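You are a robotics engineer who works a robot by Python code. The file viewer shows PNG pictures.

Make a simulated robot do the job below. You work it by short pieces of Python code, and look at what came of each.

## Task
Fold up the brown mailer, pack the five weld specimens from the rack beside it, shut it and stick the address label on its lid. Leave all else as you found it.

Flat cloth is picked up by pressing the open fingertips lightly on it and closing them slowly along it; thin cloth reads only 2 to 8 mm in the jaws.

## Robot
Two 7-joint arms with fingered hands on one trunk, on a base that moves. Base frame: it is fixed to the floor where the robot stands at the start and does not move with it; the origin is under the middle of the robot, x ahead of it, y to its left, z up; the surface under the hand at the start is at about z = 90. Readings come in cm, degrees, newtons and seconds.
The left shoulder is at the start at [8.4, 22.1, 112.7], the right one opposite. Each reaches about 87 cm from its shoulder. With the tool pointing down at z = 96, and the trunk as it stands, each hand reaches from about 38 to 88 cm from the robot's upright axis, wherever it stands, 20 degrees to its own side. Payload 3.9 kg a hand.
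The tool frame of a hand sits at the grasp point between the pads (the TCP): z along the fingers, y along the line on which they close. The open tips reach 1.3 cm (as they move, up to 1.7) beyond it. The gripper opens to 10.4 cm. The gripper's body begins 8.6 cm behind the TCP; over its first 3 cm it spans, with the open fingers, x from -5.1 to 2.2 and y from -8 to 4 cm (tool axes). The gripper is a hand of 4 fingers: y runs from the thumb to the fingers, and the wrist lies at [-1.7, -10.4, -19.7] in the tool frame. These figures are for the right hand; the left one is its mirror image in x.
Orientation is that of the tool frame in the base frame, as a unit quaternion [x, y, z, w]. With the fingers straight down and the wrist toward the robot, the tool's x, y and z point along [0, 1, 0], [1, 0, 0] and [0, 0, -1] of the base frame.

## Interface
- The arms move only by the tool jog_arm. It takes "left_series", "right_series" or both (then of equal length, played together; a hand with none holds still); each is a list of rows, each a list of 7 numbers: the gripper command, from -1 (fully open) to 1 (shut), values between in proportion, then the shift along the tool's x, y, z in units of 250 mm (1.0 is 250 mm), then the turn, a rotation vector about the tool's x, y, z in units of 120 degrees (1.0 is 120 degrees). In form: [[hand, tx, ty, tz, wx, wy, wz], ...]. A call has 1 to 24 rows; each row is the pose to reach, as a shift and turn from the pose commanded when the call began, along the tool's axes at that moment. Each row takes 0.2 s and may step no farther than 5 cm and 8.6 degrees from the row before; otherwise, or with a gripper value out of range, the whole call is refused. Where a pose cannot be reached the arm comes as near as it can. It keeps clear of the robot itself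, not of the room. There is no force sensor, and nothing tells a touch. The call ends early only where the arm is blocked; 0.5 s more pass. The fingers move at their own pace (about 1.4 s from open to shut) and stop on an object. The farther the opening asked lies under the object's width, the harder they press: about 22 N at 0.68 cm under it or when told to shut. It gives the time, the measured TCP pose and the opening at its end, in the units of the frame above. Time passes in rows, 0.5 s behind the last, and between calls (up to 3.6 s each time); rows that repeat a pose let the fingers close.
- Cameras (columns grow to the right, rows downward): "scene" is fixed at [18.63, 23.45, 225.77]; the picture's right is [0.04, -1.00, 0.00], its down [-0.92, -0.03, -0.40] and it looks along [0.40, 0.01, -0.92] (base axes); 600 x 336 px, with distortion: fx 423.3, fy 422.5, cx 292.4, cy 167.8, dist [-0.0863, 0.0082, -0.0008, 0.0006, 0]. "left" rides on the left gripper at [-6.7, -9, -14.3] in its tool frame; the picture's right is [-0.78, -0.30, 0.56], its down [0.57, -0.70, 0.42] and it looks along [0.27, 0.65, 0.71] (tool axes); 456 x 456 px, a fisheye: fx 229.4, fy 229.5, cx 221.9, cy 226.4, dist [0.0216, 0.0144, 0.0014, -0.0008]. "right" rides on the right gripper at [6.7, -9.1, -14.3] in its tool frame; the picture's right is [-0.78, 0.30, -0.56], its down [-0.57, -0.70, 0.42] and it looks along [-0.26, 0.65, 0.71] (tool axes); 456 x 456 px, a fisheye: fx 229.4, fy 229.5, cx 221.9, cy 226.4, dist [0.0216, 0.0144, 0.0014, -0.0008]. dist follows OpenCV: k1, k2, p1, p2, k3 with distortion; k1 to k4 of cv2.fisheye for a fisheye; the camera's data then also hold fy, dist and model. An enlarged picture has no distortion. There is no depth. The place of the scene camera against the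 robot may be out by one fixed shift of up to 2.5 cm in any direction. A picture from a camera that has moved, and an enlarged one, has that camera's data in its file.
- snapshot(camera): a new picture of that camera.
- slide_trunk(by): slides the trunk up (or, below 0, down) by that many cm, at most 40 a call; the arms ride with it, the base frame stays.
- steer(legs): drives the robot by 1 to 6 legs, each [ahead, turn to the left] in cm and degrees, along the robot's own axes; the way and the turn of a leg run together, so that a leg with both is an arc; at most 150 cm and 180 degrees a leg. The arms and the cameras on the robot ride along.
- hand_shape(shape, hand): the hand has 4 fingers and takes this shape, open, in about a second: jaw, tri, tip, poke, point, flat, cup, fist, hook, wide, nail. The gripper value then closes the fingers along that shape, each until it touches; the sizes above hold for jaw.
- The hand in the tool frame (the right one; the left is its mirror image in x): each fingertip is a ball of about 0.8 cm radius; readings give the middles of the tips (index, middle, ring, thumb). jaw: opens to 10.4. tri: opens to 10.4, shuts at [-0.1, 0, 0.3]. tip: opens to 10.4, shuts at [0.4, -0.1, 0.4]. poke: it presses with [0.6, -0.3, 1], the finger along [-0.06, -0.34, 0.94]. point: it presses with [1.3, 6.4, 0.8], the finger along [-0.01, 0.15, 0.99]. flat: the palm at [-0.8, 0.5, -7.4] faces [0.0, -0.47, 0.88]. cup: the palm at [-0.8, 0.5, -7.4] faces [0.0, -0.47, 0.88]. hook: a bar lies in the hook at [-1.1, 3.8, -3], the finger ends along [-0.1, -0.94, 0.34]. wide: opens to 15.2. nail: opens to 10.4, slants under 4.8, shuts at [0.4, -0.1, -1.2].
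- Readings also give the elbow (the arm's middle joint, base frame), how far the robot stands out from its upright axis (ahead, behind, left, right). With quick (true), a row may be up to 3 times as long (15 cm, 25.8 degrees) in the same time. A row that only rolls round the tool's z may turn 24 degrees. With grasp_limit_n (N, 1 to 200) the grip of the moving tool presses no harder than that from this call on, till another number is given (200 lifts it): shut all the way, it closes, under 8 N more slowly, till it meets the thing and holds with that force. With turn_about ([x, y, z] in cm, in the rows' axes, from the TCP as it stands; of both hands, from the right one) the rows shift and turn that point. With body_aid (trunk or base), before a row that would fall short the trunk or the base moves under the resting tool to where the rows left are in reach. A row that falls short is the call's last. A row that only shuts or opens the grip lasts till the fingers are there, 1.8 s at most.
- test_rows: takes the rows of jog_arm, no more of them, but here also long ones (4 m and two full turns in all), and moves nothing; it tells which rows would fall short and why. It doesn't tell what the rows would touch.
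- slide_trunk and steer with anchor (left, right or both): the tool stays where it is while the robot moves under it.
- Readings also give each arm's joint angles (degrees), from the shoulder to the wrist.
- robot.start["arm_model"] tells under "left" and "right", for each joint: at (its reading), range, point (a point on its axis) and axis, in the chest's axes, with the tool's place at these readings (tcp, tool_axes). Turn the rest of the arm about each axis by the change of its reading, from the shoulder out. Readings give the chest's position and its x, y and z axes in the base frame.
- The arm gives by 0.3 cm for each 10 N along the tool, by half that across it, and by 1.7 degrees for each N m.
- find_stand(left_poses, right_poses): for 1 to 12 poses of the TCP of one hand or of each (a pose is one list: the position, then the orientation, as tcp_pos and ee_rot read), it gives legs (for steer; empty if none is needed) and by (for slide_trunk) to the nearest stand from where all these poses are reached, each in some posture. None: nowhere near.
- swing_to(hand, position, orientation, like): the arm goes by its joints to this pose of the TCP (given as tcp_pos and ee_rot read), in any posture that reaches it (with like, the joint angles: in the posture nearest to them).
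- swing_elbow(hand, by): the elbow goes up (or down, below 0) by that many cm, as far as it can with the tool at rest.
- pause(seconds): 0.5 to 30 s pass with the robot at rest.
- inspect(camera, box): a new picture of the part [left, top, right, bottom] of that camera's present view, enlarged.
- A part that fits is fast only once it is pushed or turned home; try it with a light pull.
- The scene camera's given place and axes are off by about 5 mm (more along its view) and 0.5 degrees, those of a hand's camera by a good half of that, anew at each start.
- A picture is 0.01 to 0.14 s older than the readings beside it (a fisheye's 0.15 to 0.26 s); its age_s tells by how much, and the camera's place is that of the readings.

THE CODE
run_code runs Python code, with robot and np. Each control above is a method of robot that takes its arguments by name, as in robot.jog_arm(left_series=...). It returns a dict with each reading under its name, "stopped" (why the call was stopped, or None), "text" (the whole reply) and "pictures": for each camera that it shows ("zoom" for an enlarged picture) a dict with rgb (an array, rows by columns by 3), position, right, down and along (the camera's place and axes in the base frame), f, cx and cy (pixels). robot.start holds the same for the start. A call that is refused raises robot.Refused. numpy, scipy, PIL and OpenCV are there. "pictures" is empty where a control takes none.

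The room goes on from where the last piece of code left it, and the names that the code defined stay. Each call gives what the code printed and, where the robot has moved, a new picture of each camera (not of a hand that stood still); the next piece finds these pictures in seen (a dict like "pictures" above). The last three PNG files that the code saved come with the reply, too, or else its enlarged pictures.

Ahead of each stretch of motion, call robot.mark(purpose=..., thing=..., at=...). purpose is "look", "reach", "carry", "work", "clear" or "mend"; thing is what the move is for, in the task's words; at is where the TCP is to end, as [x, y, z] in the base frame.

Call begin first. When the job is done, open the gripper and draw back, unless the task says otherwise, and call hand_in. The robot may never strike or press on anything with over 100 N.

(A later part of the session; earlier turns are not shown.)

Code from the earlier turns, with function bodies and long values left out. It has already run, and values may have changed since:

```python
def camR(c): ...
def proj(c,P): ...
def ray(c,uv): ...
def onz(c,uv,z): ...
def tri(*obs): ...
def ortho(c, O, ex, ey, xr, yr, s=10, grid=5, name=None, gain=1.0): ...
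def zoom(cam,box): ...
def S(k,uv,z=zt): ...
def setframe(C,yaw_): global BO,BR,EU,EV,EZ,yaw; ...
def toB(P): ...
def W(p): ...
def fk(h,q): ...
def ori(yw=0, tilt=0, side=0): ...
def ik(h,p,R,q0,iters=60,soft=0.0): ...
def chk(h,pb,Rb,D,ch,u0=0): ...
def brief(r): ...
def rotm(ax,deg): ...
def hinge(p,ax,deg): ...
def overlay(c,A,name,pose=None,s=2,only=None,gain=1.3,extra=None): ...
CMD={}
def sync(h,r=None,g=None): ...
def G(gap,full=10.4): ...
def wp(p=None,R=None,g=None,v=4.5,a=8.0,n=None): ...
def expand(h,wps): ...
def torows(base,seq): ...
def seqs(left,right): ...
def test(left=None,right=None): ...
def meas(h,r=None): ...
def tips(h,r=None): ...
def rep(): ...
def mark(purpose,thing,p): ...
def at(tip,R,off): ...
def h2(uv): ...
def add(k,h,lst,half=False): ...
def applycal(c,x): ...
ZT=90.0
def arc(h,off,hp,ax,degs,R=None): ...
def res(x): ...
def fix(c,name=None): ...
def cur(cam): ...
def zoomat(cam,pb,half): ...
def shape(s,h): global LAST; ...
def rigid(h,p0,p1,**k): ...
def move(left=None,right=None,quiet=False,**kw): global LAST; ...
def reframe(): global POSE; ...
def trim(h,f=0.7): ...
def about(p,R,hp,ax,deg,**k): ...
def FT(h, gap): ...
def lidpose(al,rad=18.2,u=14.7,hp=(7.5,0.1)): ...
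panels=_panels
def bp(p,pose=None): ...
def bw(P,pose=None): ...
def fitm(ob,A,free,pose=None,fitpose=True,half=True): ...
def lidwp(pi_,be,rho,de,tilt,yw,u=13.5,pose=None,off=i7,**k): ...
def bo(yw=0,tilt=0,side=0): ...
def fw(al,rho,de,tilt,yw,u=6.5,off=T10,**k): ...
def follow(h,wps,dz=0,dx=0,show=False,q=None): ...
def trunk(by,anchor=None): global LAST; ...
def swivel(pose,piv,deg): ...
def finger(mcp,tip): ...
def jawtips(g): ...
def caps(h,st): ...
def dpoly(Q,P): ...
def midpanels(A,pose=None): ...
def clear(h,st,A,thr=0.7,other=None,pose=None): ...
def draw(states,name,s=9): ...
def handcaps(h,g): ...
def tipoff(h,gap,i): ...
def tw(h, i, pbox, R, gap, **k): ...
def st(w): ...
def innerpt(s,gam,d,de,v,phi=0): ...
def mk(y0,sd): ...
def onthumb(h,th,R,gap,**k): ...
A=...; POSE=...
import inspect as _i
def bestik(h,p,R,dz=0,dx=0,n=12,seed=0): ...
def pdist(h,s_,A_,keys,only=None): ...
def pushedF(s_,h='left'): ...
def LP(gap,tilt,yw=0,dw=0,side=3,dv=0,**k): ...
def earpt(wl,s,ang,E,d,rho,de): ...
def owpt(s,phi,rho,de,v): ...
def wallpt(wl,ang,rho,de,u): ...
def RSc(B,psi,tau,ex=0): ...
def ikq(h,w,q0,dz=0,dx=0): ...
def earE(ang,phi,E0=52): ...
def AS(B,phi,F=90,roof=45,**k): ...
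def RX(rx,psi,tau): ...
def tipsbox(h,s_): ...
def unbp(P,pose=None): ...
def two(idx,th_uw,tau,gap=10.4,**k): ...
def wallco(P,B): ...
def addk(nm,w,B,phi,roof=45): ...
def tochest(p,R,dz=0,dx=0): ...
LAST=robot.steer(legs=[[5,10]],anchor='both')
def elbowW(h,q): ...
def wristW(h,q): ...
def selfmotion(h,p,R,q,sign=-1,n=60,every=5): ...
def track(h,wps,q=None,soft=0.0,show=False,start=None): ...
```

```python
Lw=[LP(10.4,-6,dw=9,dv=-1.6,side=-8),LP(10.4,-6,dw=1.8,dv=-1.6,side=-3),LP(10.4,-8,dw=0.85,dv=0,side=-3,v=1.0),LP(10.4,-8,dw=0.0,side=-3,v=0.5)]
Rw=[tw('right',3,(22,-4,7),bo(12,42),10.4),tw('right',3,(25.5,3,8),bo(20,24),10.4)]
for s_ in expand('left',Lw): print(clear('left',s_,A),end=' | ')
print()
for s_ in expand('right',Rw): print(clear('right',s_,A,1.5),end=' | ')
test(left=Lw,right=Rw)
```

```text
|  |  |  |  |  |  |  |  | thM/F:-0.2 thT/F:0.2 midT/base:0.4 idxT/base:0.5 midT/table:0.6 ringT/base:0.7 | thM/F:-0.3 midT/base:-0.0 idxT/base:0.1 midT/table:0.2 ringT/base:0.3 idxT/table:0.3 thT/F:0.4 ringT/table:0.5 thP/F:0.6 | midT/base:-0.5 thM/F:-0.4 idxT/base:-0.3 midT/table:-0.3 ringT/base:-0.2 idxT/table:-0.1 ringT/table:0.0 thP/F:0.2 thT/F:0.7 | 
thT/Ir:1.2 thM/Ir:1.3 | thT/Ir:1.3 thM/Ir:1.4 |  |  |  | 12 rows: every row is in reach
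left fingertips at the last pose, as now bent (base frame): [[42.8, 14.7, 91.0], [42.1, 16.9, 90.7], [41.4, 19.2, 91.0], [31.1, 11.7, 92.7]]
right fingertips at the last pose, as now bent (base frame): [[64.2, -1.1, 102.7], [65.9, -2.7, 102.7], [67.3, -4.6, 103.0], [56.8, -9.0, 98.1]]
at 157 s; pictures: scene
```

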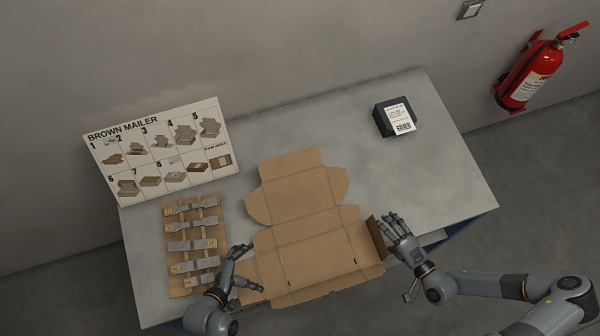

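```python
mark('reach','brown mailer (pin the base, thumb at the front wall)',Lw[-1]['p'])
move(left=Lw,right=Rw)
mark('reach','brown mailer (back right ear)',Rw[-1]['p'])
LAST=robot.swing_elbow(hand='right',by=-24); print(LAST['stopped'],LAST['text'][:300]); rep()
print(toB(LAST['right_elbow'])-[0,0,ZT])
for cam in ['scene','left','right']: overlay(cur(cam),A,f'ov_{cam}.png')
```

```text
t 160.0
 left p[-5.59 -8.26  2.48] err[ 0.03 -0.14  0.62] rot[1.03 0.34 0.21] gap 9.65 q[30, 22, -68, 114, 9, -87, 70]
    tool tips [[-1.17, 5.91, 0.24], [1.16, 5.98, 0.34], [3.51, 6.06, -0.04], [-0.04, -6.18, 0.07]]
    box tips [[-4.27, -2.45, 1.58], [-6.6, -2.35, 1.36], [-8.96, -2.19, 1.62], [-5.68, -14.4, 3.16]]
 right p[20.94  7.29 10.47] err[-0.19  0.1  -0.13] rot[-0.02  0.13  0.03] gap 9.93 q[5, 100, -43, 110, -54, -13, 146]
    tool tips [[1.32, 5.71, 0.27], [-1.07, 5.9, 0.43], [-3.55, 5.91, -0.04], [0.0, -5.93, 0.12]]
    box tips [[17.97, 11.9, 12.55], [20.16, 12.9, 12.48], [22.56, 13.54, 12.9], [22.68, 2.21, 7.95]]
None clock: 162.4
left_tcp_pos: [37.03, 13.77, 92.24]
left_ee_rot: [0.573, 0.817, -0.063, -0.015]
left_finger_gap: 9.2
left_shape: jaw
left_fingertips: [[-1.17, 5.91, 0.24], [1.16, 5.98, 0.34], [3.51, 6.06, -0.04], [-0.11, -5.64, 0.1]]
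left_joint angles: [30.4, 22.3, -67.7, 113.5, 9.1, -87.3, 70.2]
left_
t 162.4
 left p[-5.53 -8.12  2.24] err[0.08 0.   0.38] rot[1.1  0.25 0.22] gap 9.2 q[30, 22, -68, 114, 9, -87, 70]
    tool tips [[-1.17, 5.91, 0.24], [1.16, 5.98, 0.34], [3.51, 6.06, -0.04], [-0.11, -5.64, 0.1]]
    box tips [[-4.22, -2.31, 1.35], [-6.54, -2.21, 1.13], [-8.9, -2.04, 1.38], [-5.54, -13.73, 2.82]]
 right p[20.9   7.28 10.46] err[-0.24  0.09 -0.14] rot[-0.1   0.21  0.05] gap 9.93 q[-18, 52, -1, 123, 31, -34, 22]
    tool tips [[1.32, 5.71, 0.27], [-1.07, 5.9, 0.43], [-3.55, 5.91, -0.04], [0.0, -5.93, 0.12]]
    box tips [[17.93, 11.89, 12.54], [20.11, 12.89, 12.46], [22.52, 13.53, 12.88], [22.63, 2.2, 7.94]]
[ 38.92 -42.14  22.2 ]
at 164 s; pictures: scene, right, left, ov_scene.png, ov_left.png, ov_right.png
```

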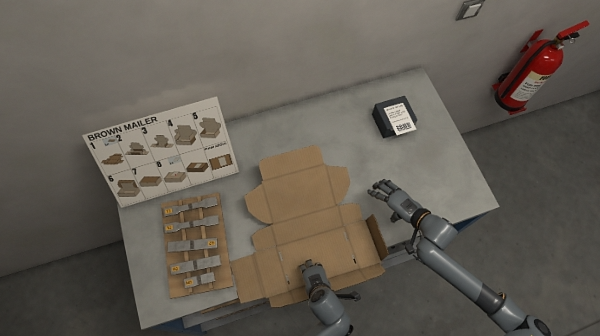

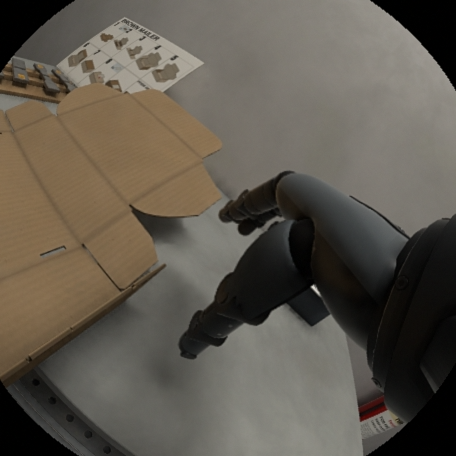

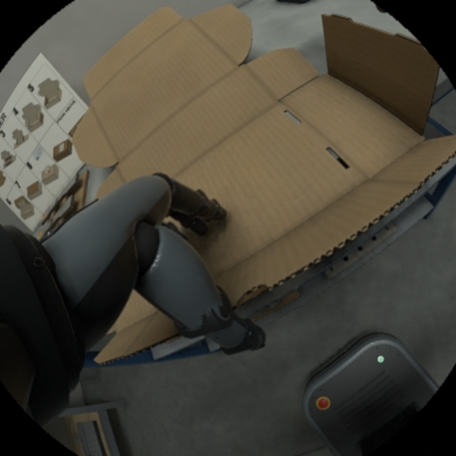

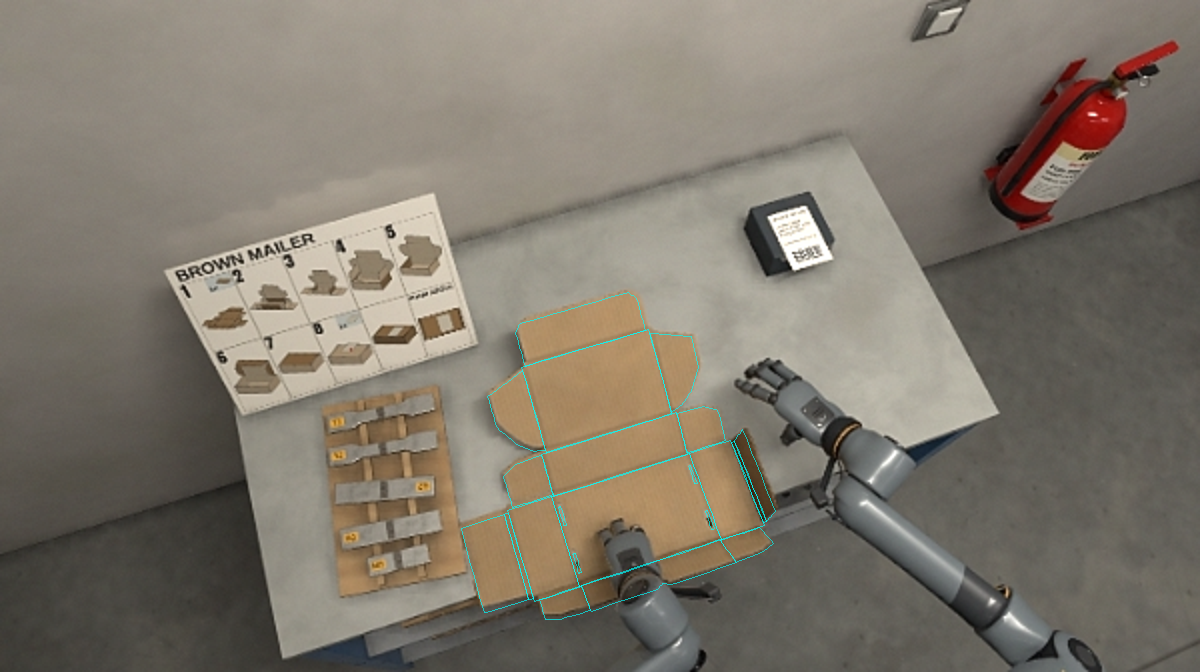

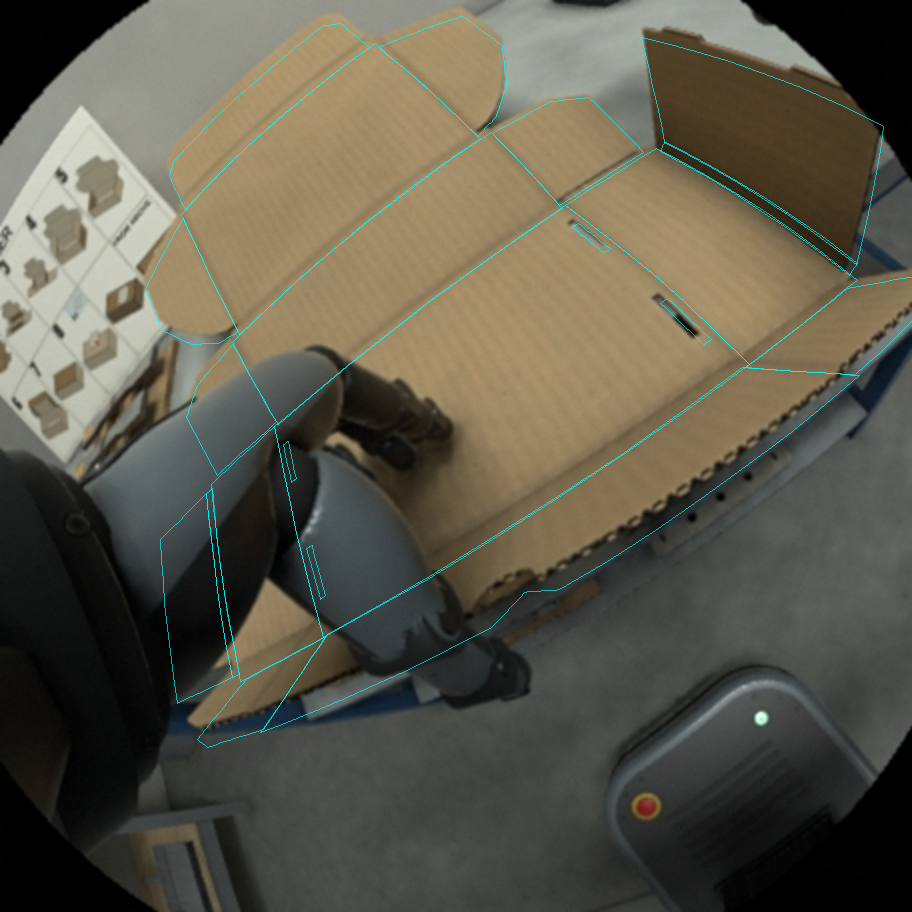

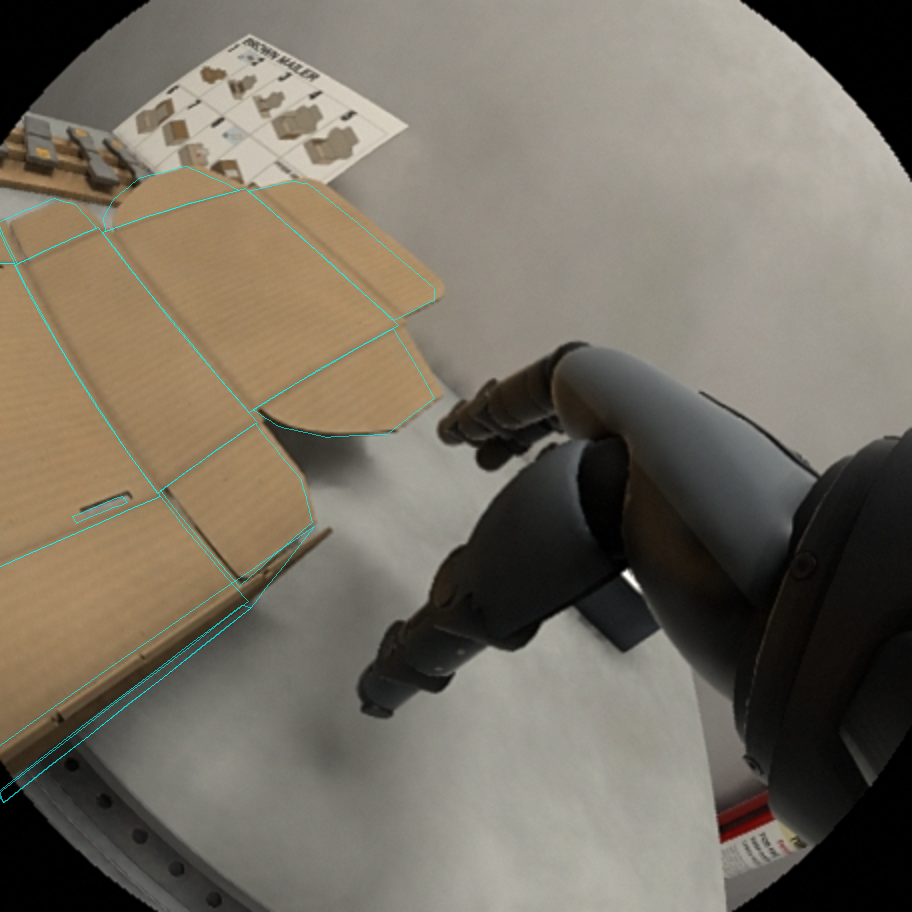

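```python
def zov(cam,pb,half,name,A_=None,only=None,extra=None,gain=1.3):
    z=zoomat(cam,bp(pb),half); overlay(z,A if A_ is None else A_,name,only=only,extra=extra,gain=gain); return z
z1=zov('left',(13,-4,2),10,'z1.png'); z2=zov('right',(13,10,2),8,'z2.png'); z3=zov('scene',(2,2,2),15,'z3.png')
```

```text
at 167 s; pictures: z1.png, z2.png, z3.png
```

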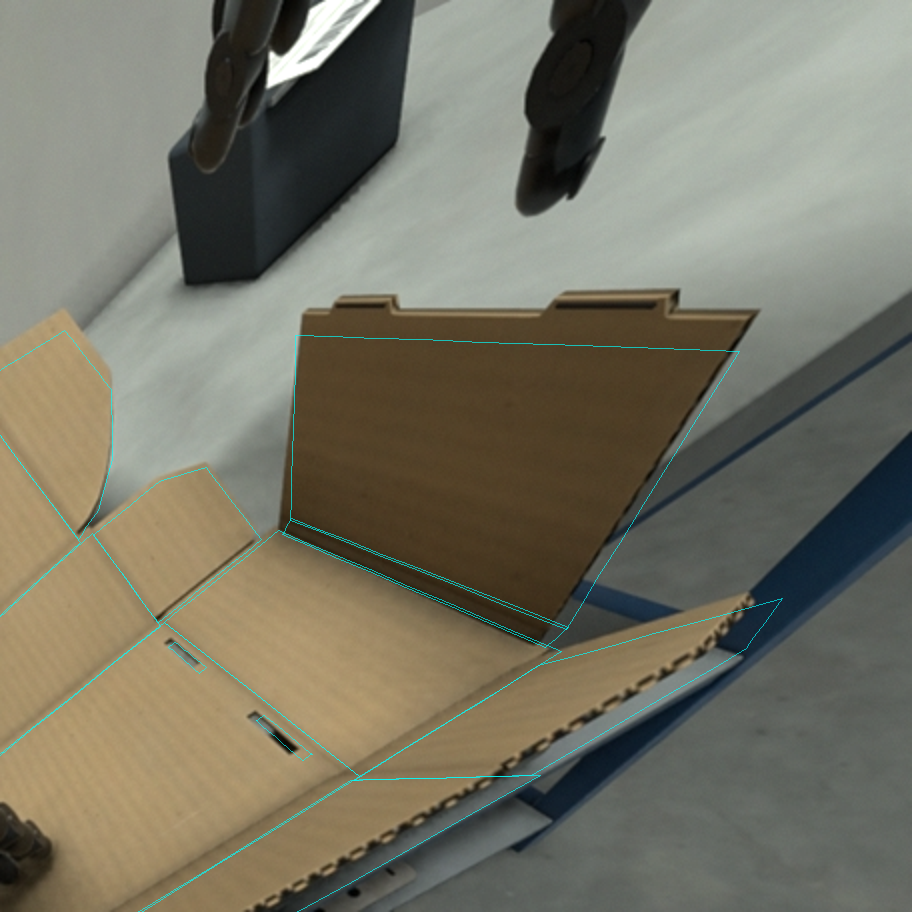

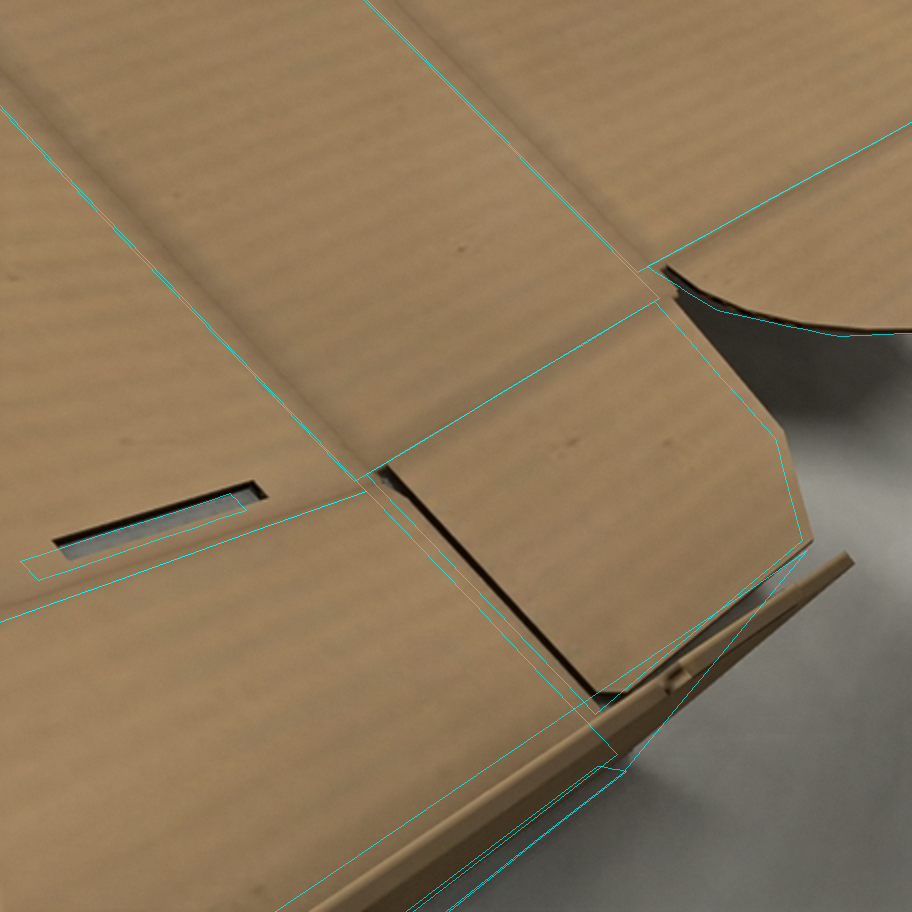

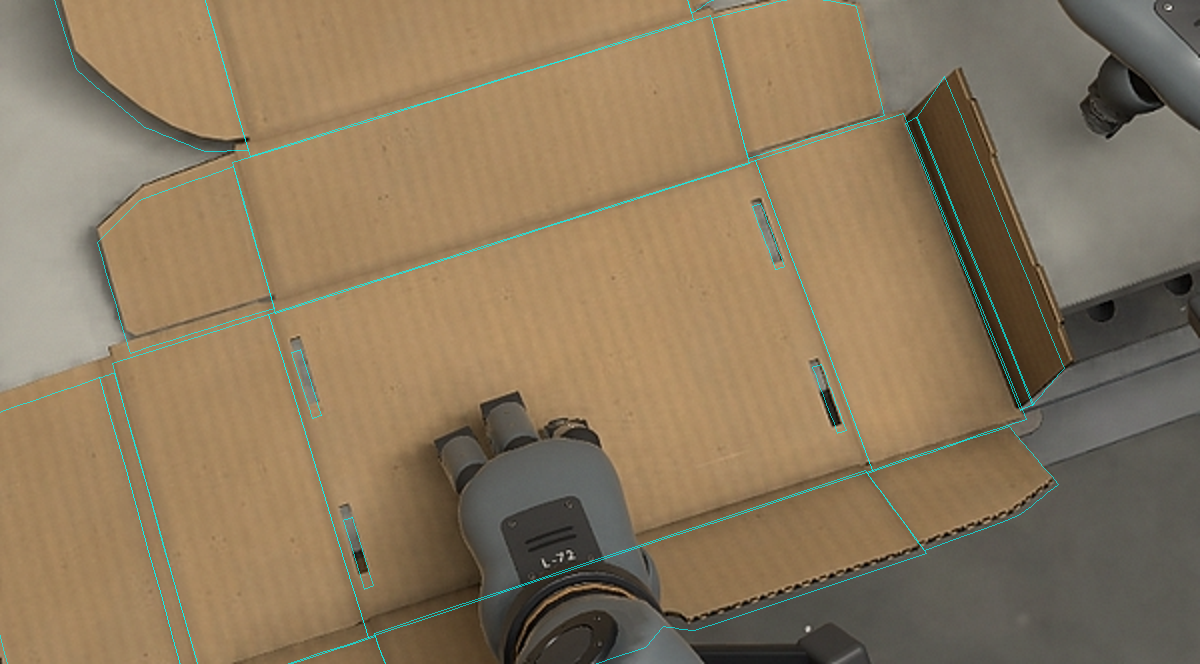

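```python
ob=[(z3,'slotr1',None,(767,231)),(z3,'slotr-1',None,(826,393)),(z3,'slotl1',None,(303,371)),(z3,'slotl-1',None,(353,539)),
    (z2,'slotr1',None,(160,522)),(z1,'slotr1',None,(183,652)),(z1,'slotr-1',None,(272,732)),
    (z2,'EBr',2,(812,541)),(z2,'EBr',3,(782,430)),(z1,'EBr',2,(206,462)),(z3,'EBl',2,(97,227)),
    (z1,'Ir',1,(755,316)),(z1,'Ir',2,(303,313)),(z2,'Ir',2,(846,552)),(z3,'Ir',2,(955,68)),(z3,'Ir',1,(1068,362)),
    (z1,'EFr',2,(745,594)),(z3,'EFr',2,(1052,479)),(z3,'F',2,(921,545))]
ps,A2=fitm(ob,A,['B','F','Rr','Ir','Or'])
print(A2)
LAST2=robot.test_rows(left_series=[[-1,0,0,0,0,0,0]]); print(LAST2['text'])
```

```text
pose [-2.91  0.   -1.9 ] {'B': 32.7, 'F': 52.3, 'Rr': 42.1, 'Ir': 41.9, 'Or': 2.8} res [0.07 0.06 0.03 0.05 0.1  0.13 0.19 0.08 0.16 0.02 0.06 0.04 0.01 0.03 0.09 0.1  0.17 0.06 0.14]
{'B': 32.7, 'L': -2.7, 'F': 52.3, 'Rr': 42.1, 'Ir': 41.9, 'Or': 2.8}
every row is in reach
left fingertips at the last pose, as now bent (base frame): [[42.6, 14.6, 90.9], [41.9, 16.8, 90.7], [41.2, 19.1, 90.9], [31.6, 11.8, 92.6]]
at 169 s; pictures: scene
```

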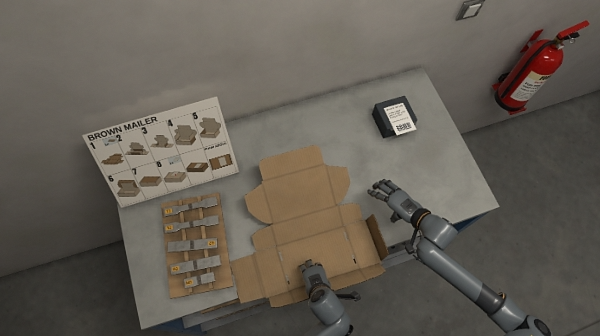

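```python
POSE[:]=ps; A.update(A2)
RE=bo(66,52)
def earseq(wl,s,ang,R,spec,h='right',i=3,gap=10.4):
    return [tw(h,i,earpt(wl,s,an if an else ang,E,d,rho,de),R,gap,v=2.0) for E,d,rho,de,an in spec]
spec=[(0,6.0,5.0,1.15,0),(20,5.6,4.8,.9,0),(40,5.3,4.5,.9,0),(60,5.0,4.2,.9,0),(78,4.8,4.0,.9,0),(91,4.8,4.0,.9,0)]
pre=[tw('right',3,(22.5,11.5,4.5),RE,10.4),tw('right',3,earpt('B',1,32.7,0,8.3,5.2,1.2),RE,10.4,v=3)]
arc=earseq('B',1,32.7,RE,spec)
for s_ in expand('right',pre): print(clear('right',s_,A,0.9,other=CMD['left']),end=' | ')
print()
for w,sp in zip(arc,spec): print(sp[0],np.round(tipsbox('right',st(w))[3],1),clear('right',st(w),dict(A,EBr=sp[0]),0.9,other=CMD['left']))
test(right=pre+arc); print(track('right',pre+arc))
```

```text
|  |  |  |  |  |  |  |  | 
0 [17.5 12.3  1.8] thT/EBr:-0.8 thM/EBr:-0.6
20 [17.1 10.9  3.6] thT/EBr:-0.7 thM/EBr:-0.6 thP/Ir:0.6
40 [16.1  9.8  4.8] thM/EBr:-0.4 thP/Ir:-0.4 thT/EBr:-0.3 thM/Ir:0.1
60 [14.8  8.9  5.6] thT/EBr:-0.1 thM/EBr:0.2 thP/Ir:0.4
78 [13.4  8.4  6.1] thT/EBr:-0.1 thM/EBr:0.7
91 [12.3  8.2  6.3] thT/EBr:-0.1
17 rows: every row is in reach
right fingertips at the last pose, as now bent (base frame): [[56.8, 12.8, 105.5], [59.1, 12.8, 105.6], [61.5, 12.3, 105.9], [57.4, 5.4, 96.4]]
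([24, 27, 32, 40, 49, 60, 55, 56, 56, 58, 60, 62, 63, 59, 54, 51, 49], array([ 25.94,  74.03, -62.49,  94.68,  30.65,  40.91,  32.16]))
at 170 s; pictures: scene, left
```

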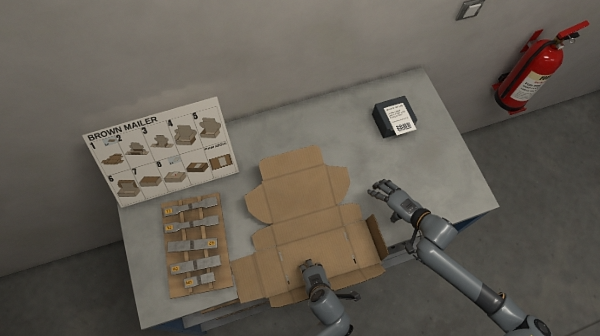

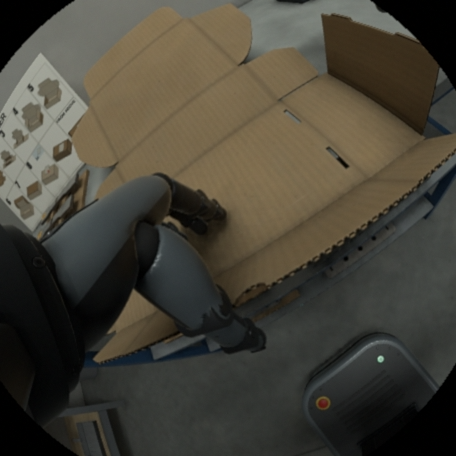

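```python
RE=bo(86,60)
spec=[(0,6.0,5.0,1.3,0),(20,5.6,4.8,1.0,0),(40,5.3,4.6,.9,0),(60,5.0,4.4,.9,0),(78,4.8,4.2,.9,0),(91,4.8,4.2,.9,0)]
pre=[tw('right',3,(22.5,12.2,4.0),RE,10.4),tw('right',3,earpt('B',1,32.7,0,8.3,5.2,1.35),RE,10.4,v=3)]
arc=earseq('B',1,32.7,RE,spec)
for s_ in expand('right',pre): print(clear('right',s_,A,0.9,other=CMD['left']),end=' | ')
print()
for w,sp in zip(arc,spec): print(sp[0],np.round(tipsbox('right',st(w))[3],1),clear('right',st(w),dict(A,EBr=sp[0]),0.9,other=CMD['left']))
r=test(right=pre+arc); print(track('right',pre+arc))
```

```text
|  |  |  |  |  |  |  |  |  |  |  | 
0 [17.5 12.4  1.7] thM/EBr:-0.3 thT/EBr:-0.3 thT/table:0.8
20 [17.1 11.   3.5] thM/EBr:-0.3 thT/EBr:-0.2
40 [16.1  9.9  4.9] thT/EBr:-0.1 thM/EBr:0.1 thP/Ir:0.9
60 [14.8  9.1  5.7] thT/EBr:-0.1 thP/Ir:0.4 thM/EBr:0.6
78 [13.4  8.5  6.2] thT/EBr:-0.1
91 [12.3  8.4  6.4] thT/EBr:-0.1
21 rows: every row is in reach
right fingertips at the last pose, as now bent (base frame): [[54.8, 10.9, 106.6], [57.0, 11.7, 106.7], [59.4, 12.0, 106.9], [57.6, 5.4, 96.5]]
([23, 27, 31, 39, 48, 58, 55, 44, 31, 10, 11, 9, 14, 17, 20, 22, 24, 25, 25, 26, 26], array([  66.9 ,   65.  , -120.99,   74.9 ,   48.79,   81.07,   28.95]))
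at 170 s; pictures: scene
```

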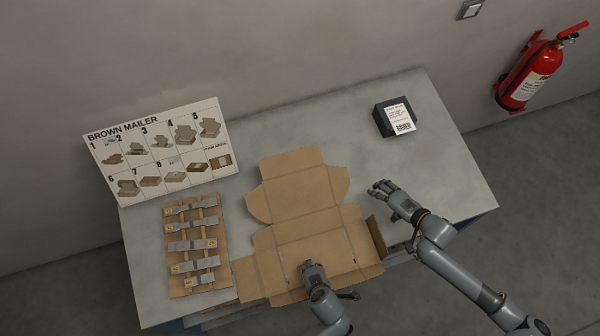

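```python
mark('reach','brown mailer (back right ear)',pre[-1]['p'])
move(right=pre,quiet=True)
mark('work','brown mailer (fold back right ear)',arc[-1]['p'])
move(right=arc)
print(toB(LAST['right_elbow'])-[0,0,ZT])
A['EBr']=90
z1=zov('left',(13,6,4),9,'z1.png'); z2=zov('right',(12,9,4),9,'z2.png'); z3=zov('scene',(4,4,2),15,'z3.png')
```

```text
t 175.3
 left p[-5.52 -8.12  2.22] err[0.1  0.01 0.36] rot[0.81 0.04 0.07] gap 9.53 q[30, 22, -68, 114, 9, -87, 70]
    tool tips [[-1.17, 5.91, 0.24], [1.12, 6.05, 0.28], [3.51, 6.06, -0.04], [0.01, -6.01, 0.11]]
    box tips [[-4.19, -2.31, 1.3], [-6.47, -2.13, 1.13], [-8.87, -2.03, 1.32], [-5.68, -14.09, 2.86]]
 right p[ 6.78  8.43 11.71] err[-0.1   0.09 -0.01] rot[-0.08  0.08  0.32] gap 9.57 q[71, 63, -128, 75, 53, 84, 27]
    tool tips [[1.32, 5.71, 0.27], [-1.07, 5.9, 0.43], [-3.55, 5.91, -0.04], [0.1, -6.1, 0.12]]
    box tips [[3.58, 7.43, 16.53], [3.58, 9.83, 16.61], [4.23, 12.26, 16.85], [9.69, 8.04, 6.36]]
[ 32.14 -15.22  38.53]
at 177 s; pictures: scene, right, left, z1.png, z2.png, z3.png
```

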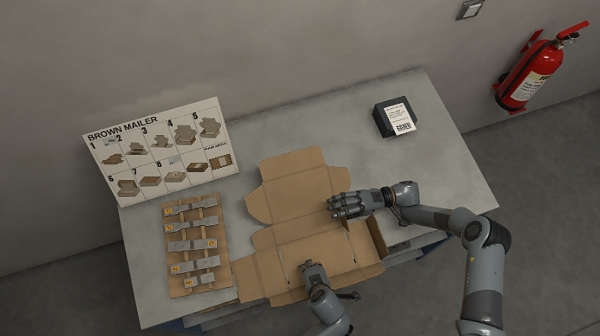

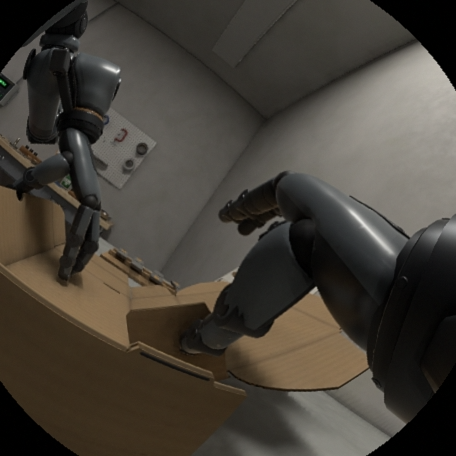

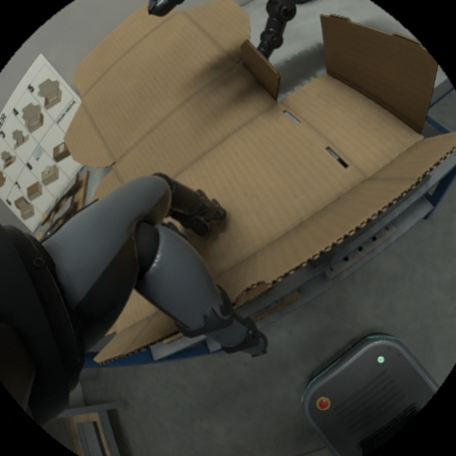

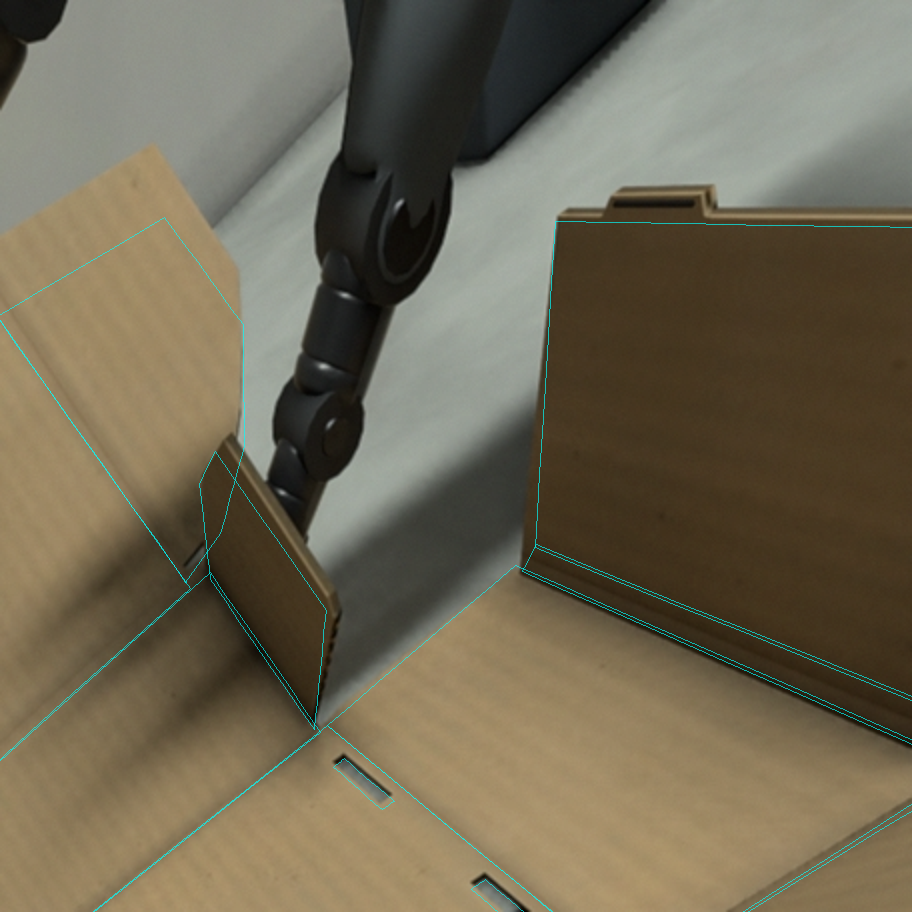

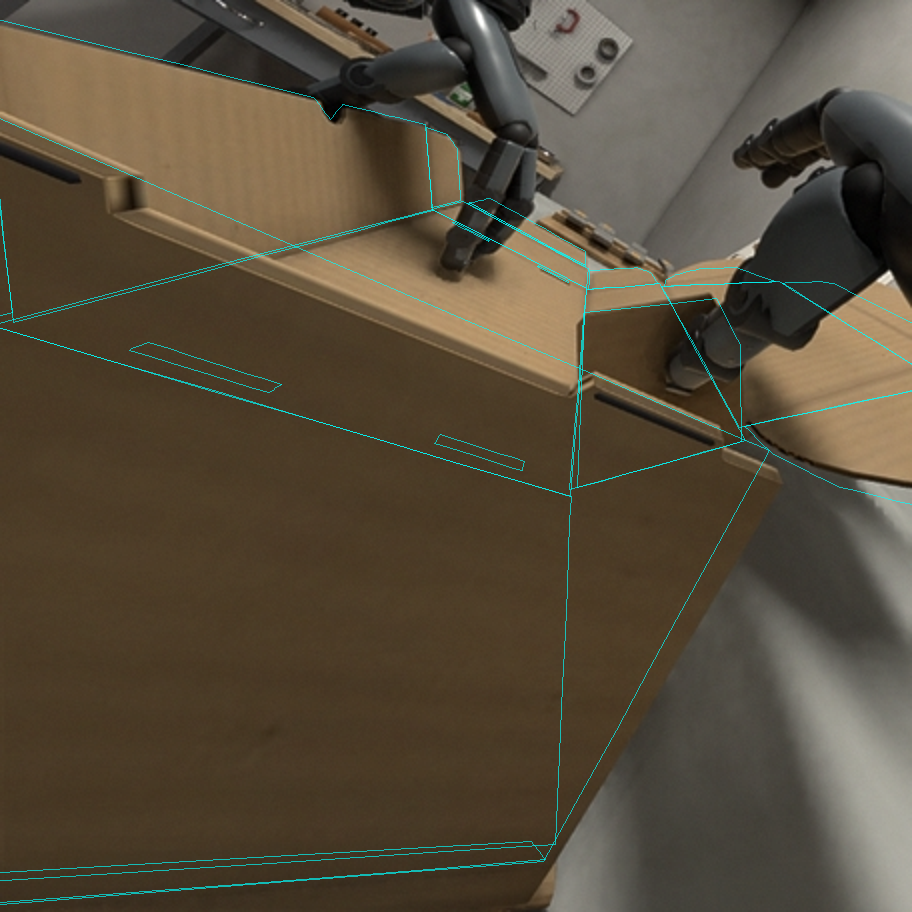

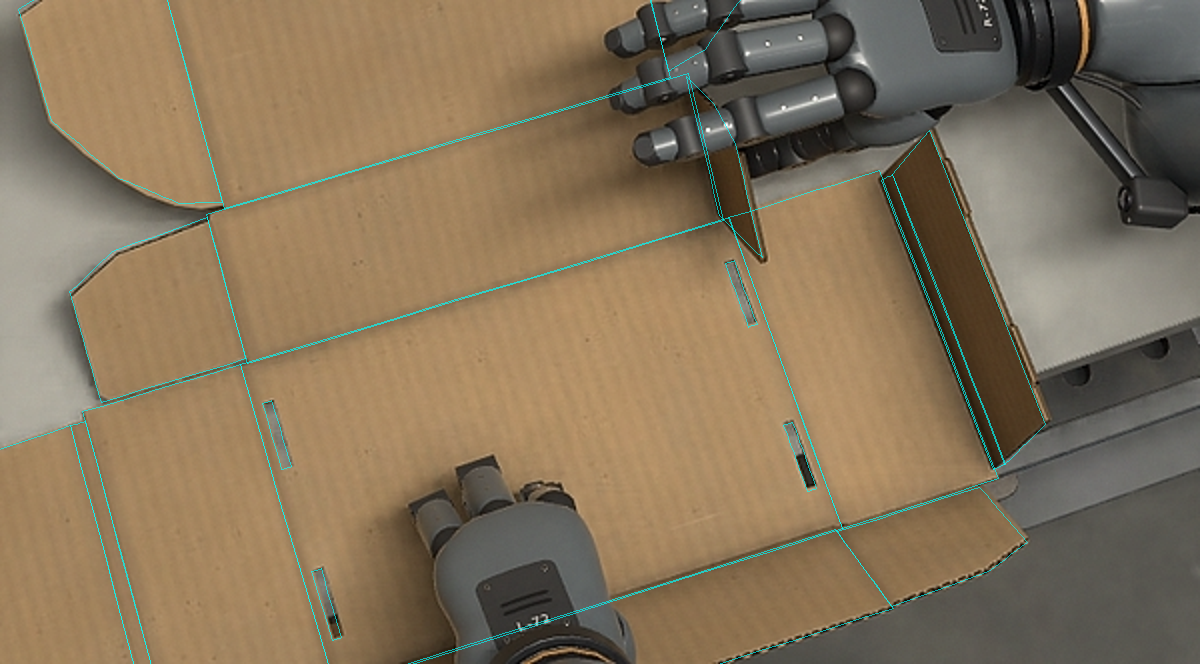

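```python
A['EBr']=55
RF=bo(55,56)
specF=[(0,5.3,4.2,1.5,0),(20,5.2,4.2,1.0,0),(40,5.0,4.2,.9,0),(60,4.9,4.2,.9,0),(78,4.8,4.2,.9,0),(92,4.8,4.2,.85,0)]
pre=[tw('right',3,(17,9.2,9.5),bo(82,59),10.4),tw('right',3,(17.3,3,12),bo(74,58),10.4),tw('right',3,(17.5,-10,10.5),bo(60,56),10.4),tw('right',3,(17.5,-14.5,6.5),RF,10.4),tw('right',3,earpt('F',1,52.3,0,5.5,4.4,2.6),RF,10.4)]
arc=earseq('F',1,52.3,RF,specF)
for s_ in expand('right',pre): print(clear('right',s_,A,1.0,other=CMD['left']),end=' | ')
print()
for w,sp in zip(arc,specF): print(sp[0],np.round(tipsbox('right',st(w))[3],1),clear('right',st(w),dict(A,EFr=sp[0]),0.9,other=CMD['left']))
r=test(right=pre+arc); print(track('right',pre+arc))
```

```text
thT/EBr:-0.3 thM/EBr:0.5 |  |  |  |  |  |  |  |  |  |  | 
0 [ 16.8 -11.2   2.5] thM/EFr:0.4 thT/EFr:0.5
20 [16.7 -9.4  3.9] thT/EFr:0.0 thM/EFr:0.3
40 [15.9 -8.   5. ] thT/EFr:-0.1 thM/EFr:0.6
60 [14.7 -7.   5.7] thT/EFr:-0.1 thM/EFr:0.8
78 [13.4 -6.5  6.2] thT/EFr:-0.1
92 [12.2 -6.2  6.4] thT/EFr:-0.1
18 rows: every row is in reach
right fingertips at the last pose, as now bent (base frame): [[44.3, 7.4, 106.1], [46.6, 7.0, 106.2], [48.8, 6.1, 106.5], [43.6, 0.9, 96.9]]
([18, 17, 16, 15, 13, 11, 8, 5, 3, 4, 6, 6, 7, 7, 8, 9, 11, 12], array([  73.94,   89.84, -135.17,  131.29,   79.88,   62.53,  -20.94]))
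at 179 s; pictures: scene
```

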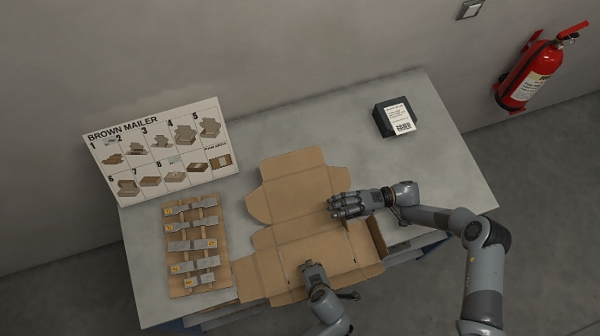

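```python
mark('reach','brown mailer (front right ear)',pre[-1]['p'])
move(right=pre,quiet=True)
mark('work','brown mailer (fold front right ear)',arc[-1]['p'])
move(right=arc)
print(toB(LAST['right_elbow'])-[0,0,ZT])
A['EFr']=90
z1=zov('left',(13,0,4),11,'z1.png'); z2=zov('right',(12,0,4),11,'z2.png'); z3=zov('scene',(4,2,2),15,'z3.png')
```

```text
t 183.4
 left p[-5.49 -8.12  2.25] err[0.13 0.01 0.39] rot[1.01 0.18 0.13] gap 9.58 q[30, 22, -68, 114, 9, -88, 70]
    tool tips [[-1.17, 5.91, 0.24], [1.14, 6.06, 0.43], [3.51, 6.06, -0.04], [0.01, -6.01, 0.11]]
    box tips [[-4.17, -2.3, 1.35], [-6.46, -2.14, 1.03], [-8.85, -2.04, 1.38], [-5.64, -14.1, 2.87]]
 right p[ 6.54 -4.63 11.41] err[-0.01  0.06 -0.05] rot[-0.17 -0.05  0.44] gap 9.91 q[55, 95, -114, 132, 75, 56, -18]
    tool tips [[1.32, 5.71, 0.27], [-1.07, 5.9, 0.43], [-3.55, 5.91, -0.04], [0.0, -6.06, 0.12]]
    box tips [[3.0, -3.65, 15.99], [4.23, -1.58, 16.05], [6.01, 0.18, 16.32], [9.19, -6.6, 6.33]]
[ 41.69 -27.77  42.72]
at 185 s; pictures: scene, right, z1.png, z2.png, z3.png
```

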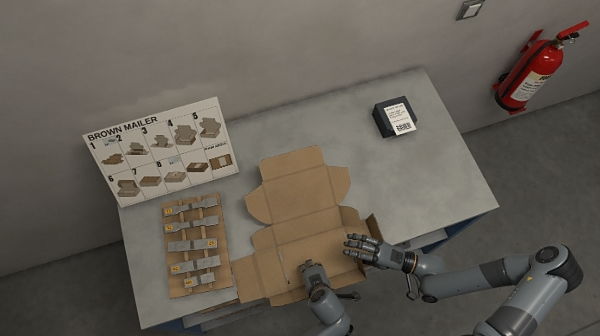

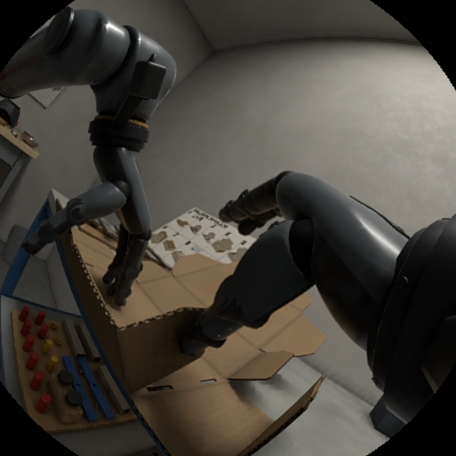

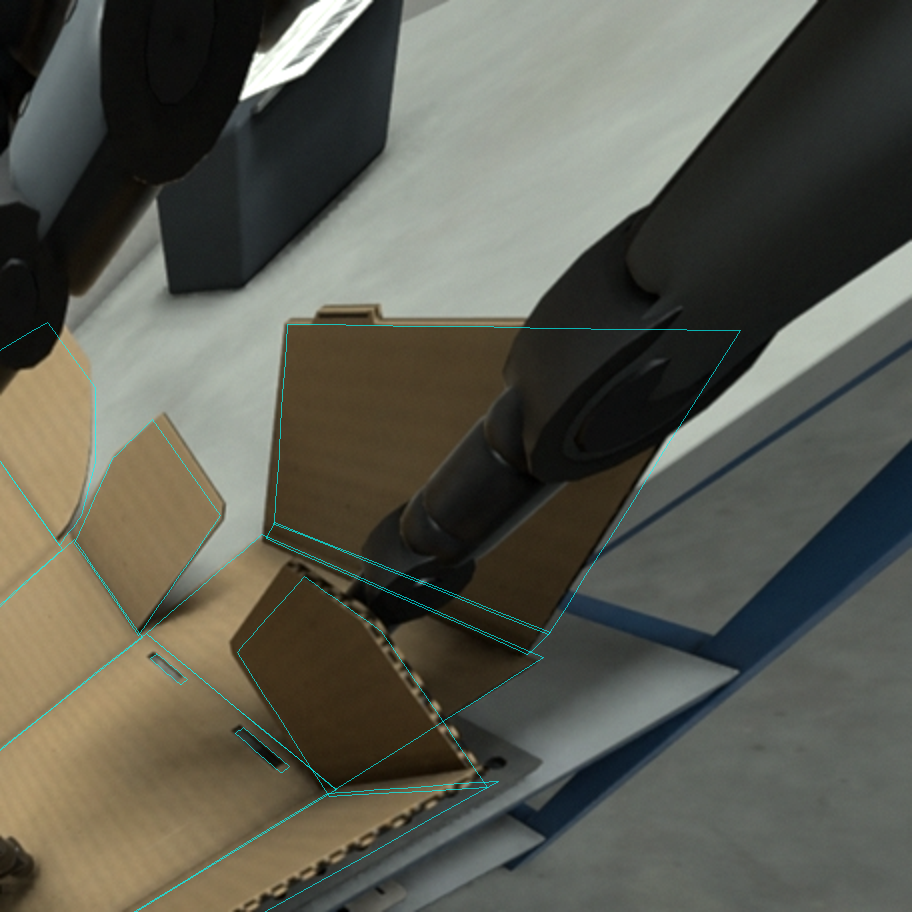

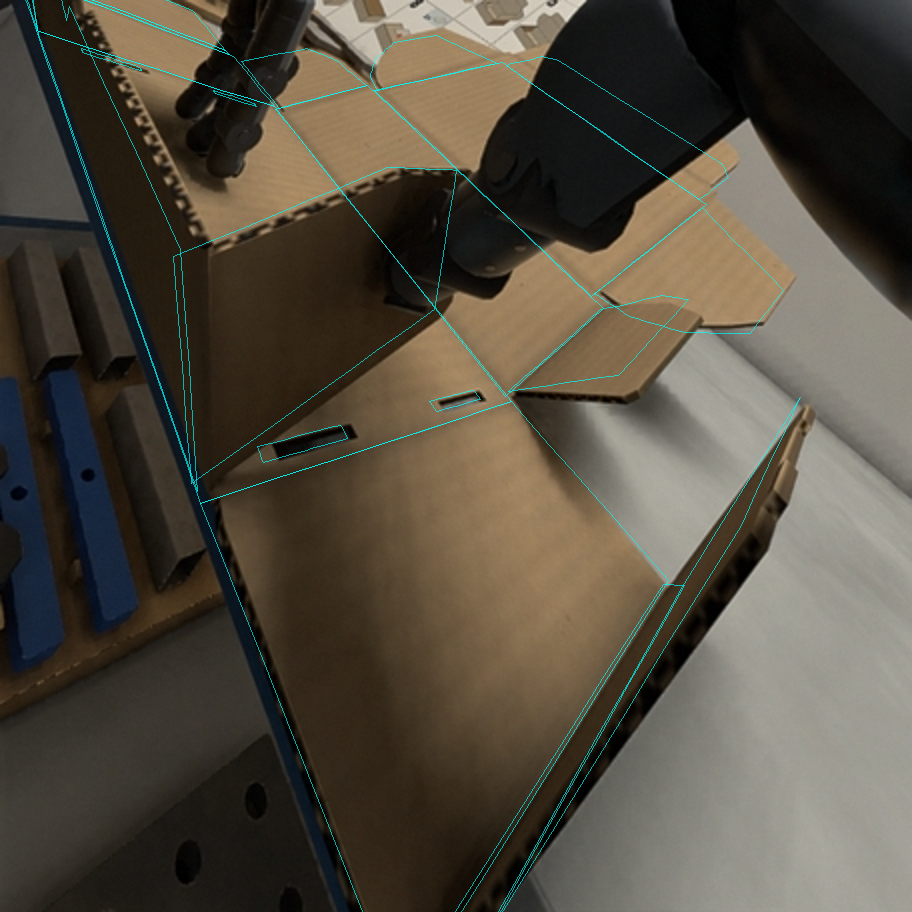

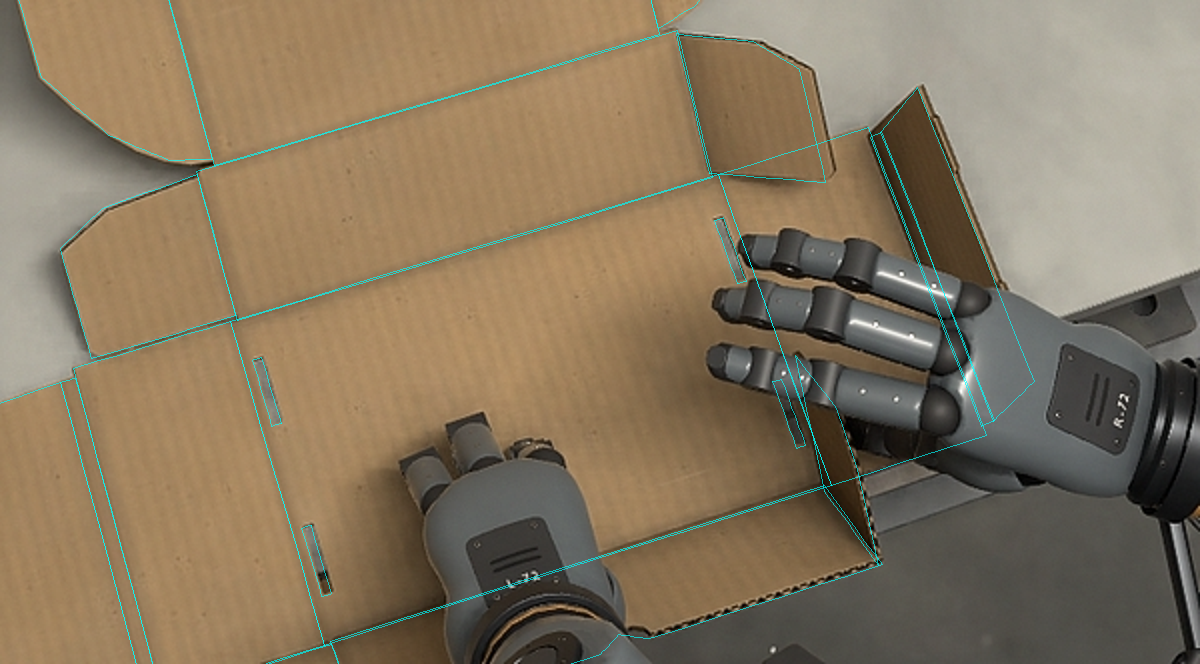

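```python
src=_i.getsource(panels).replace('(18.3,-7.7),(18.3,-13.1),(16,-14.35)','(18.5,-7.7),(18.5,-13.1),(16.1,-14.35)').replace('(18.3,7.7),(18.3,13.1),(16,14.35)','(18.5,7.7),(18.5,13.1),(16.1,14.35)'); PANSRC=src; exec(src)
ps,A2=fitm([(z1,'EBr',1,(221,517)),(z1,'EBr',2,(161,414)),(z3,'EBr',1,(830,180)),(z3,'EBr',2,(810,68)),(z2,'EBr',1,(630,402)),(z1,'EFr',1,(230,645)),(z1,'EFr',2,(292,562)),(z3,'F',2,(878,562))],A,['B','F','EBr','EFr'],fitpose=False)
A.update(EBr=A2['EBr'],EFr=A2['EBr']+2,F=A2['F'])
RO=bo(38,66)
pre=[tw('right',3,(16.3,-8.8,5.3),bo(52,58),10.4),tw('right',3,(18.6,-11.5,0.8),bo(44,64),10.4),tw('right',3,(18.4,-8.8,-2.3),RO,10.4),tw('right',3,(16.8,-5.5,-2.3),RO,10.4,v=2.5)]
phs=[(0,5.0,1.5),(12,5.3,1.2),(25,5.6,.95),(38,5.7,.9),(50,5.8,.9)]
arc=[tw('right',3,owpt(1,f,rho,de,-5.4),bo(38,66-f*0.12),10.4,v=1.5) for f,rho,de in phs]
for s_ in expand('right',pre): print(clear('right',s_,A,1.0,other=CMD['left']),end=' | ')
print()
for w,sp in zip(arc,phs): print(sp[0],np.round(tipsbox('right',st(w))[3],1),clear('right',st(w),dict(A,Or=sp[0],EFr=earE(52,sp[0])),0.9,other=CMD['left']))
rest=[tw('right',3,owpt(1,f,5.8,.9,-5.4),bo(42,58),10.4,v=1.5) for f in (70,90)]
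r=test(right=pre+arc+rest); print(track('right',pre+arc+rest))
```

```text
pose [-2.91  0.   -1.9 ] {'B': 33.2, 'F': 54.2, 'EBr': 51.5, 'EFr': 89.7} res [0.39 0.06 0.23 0.03 0.37 0.21 0.16 0.17]
thT/EFr:-0.7 thM/EFr:0.1 |  |  |  | idxM/EFr:0.0 idxT/EFr:0.0 ringM/Ir:0.6 ringT/Ir:0.8 ringP/Ir:0.8 | idxM/EFr:0.2 ringP/Ir:0.5 midP/Ir:0.5 idxP/EFr:0.5 palm/Ir:0.8 idxT/EFr:0.9 ringM/Ir:0.9 thM/Or:1.0 | palm/Ir:-0.4 midP/Ir:-0.1 ringP/Ir:0.0 thM/Or:0.1 thP/Or:0.2 idxP/EFr:0.2 thM/Rr:0.5 thP/Rr:0.6 idxM/EFr:0.6 | 
0 [16.8 -5.4 -1.4] thM/Or:-1.0 thT/Or:-0.4 thM/Rr:-0.1 thP/Or:0.2 thM/Ir:0.3 palm/Ir:0.4 thP/Ir:0.5 thP/Rr:0.5 thT/Rr:0.5
12 [17.2 -5.4  0. ] thM/Or:-1.0 thM/Rr:-0.5 thT/Or:-0.5 thM/Ir:-0.0 thT/Rr:0.1 thP/Or:0.4 thP/Ir:0.5 thP/Rr:0.5 thT/Ir:0.8
25 [17.3 -5.4  1.6] thM/Or:-0.9 thM/Rr:-0.8 thT/Or:-0.5 thT/Rr:-0.3 thM/Ir:-0.3 thT/Ir:0.4 thP/Or:0.6 thP/Ir:0.7 thP/Rr:0.7
38 [16.8 -5.4  2.9] thM/Or:-0.6 thM/Rr:-0.5 thT/Or:-0.3 thT/Rr:-0.2 thM/Ir:-0.0 thT/Ir:0.4 thP/Or:0.8 midT/Ir:0.9
50 [16.2 -5.4  4. ] thM/Or:-0.2 thM/Rr:-0.2 thT/Or:-0.1 thT/Rr:-0.0 thM/Ir:0.3 thT/Ir:0.6
17 rows: every row is in reach
right fingertips at the last pose, as now bent (base frame): [[46.6, 6.6, 105.9], [48.7, 5.7, 106.0], [50.7, 4.2, 106.2], [44.5, 0.5, 96.2]]
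([12, 13, 16, 20, 27, 28, 30, 28, 24, 22, 20, 16, 13, 12, 11, 10, 9], array([  53.38,   91.91, -113.06,  135.35,   91.75,   64.04,  -33.03]))
at 187 s; pictures: scene, right
```

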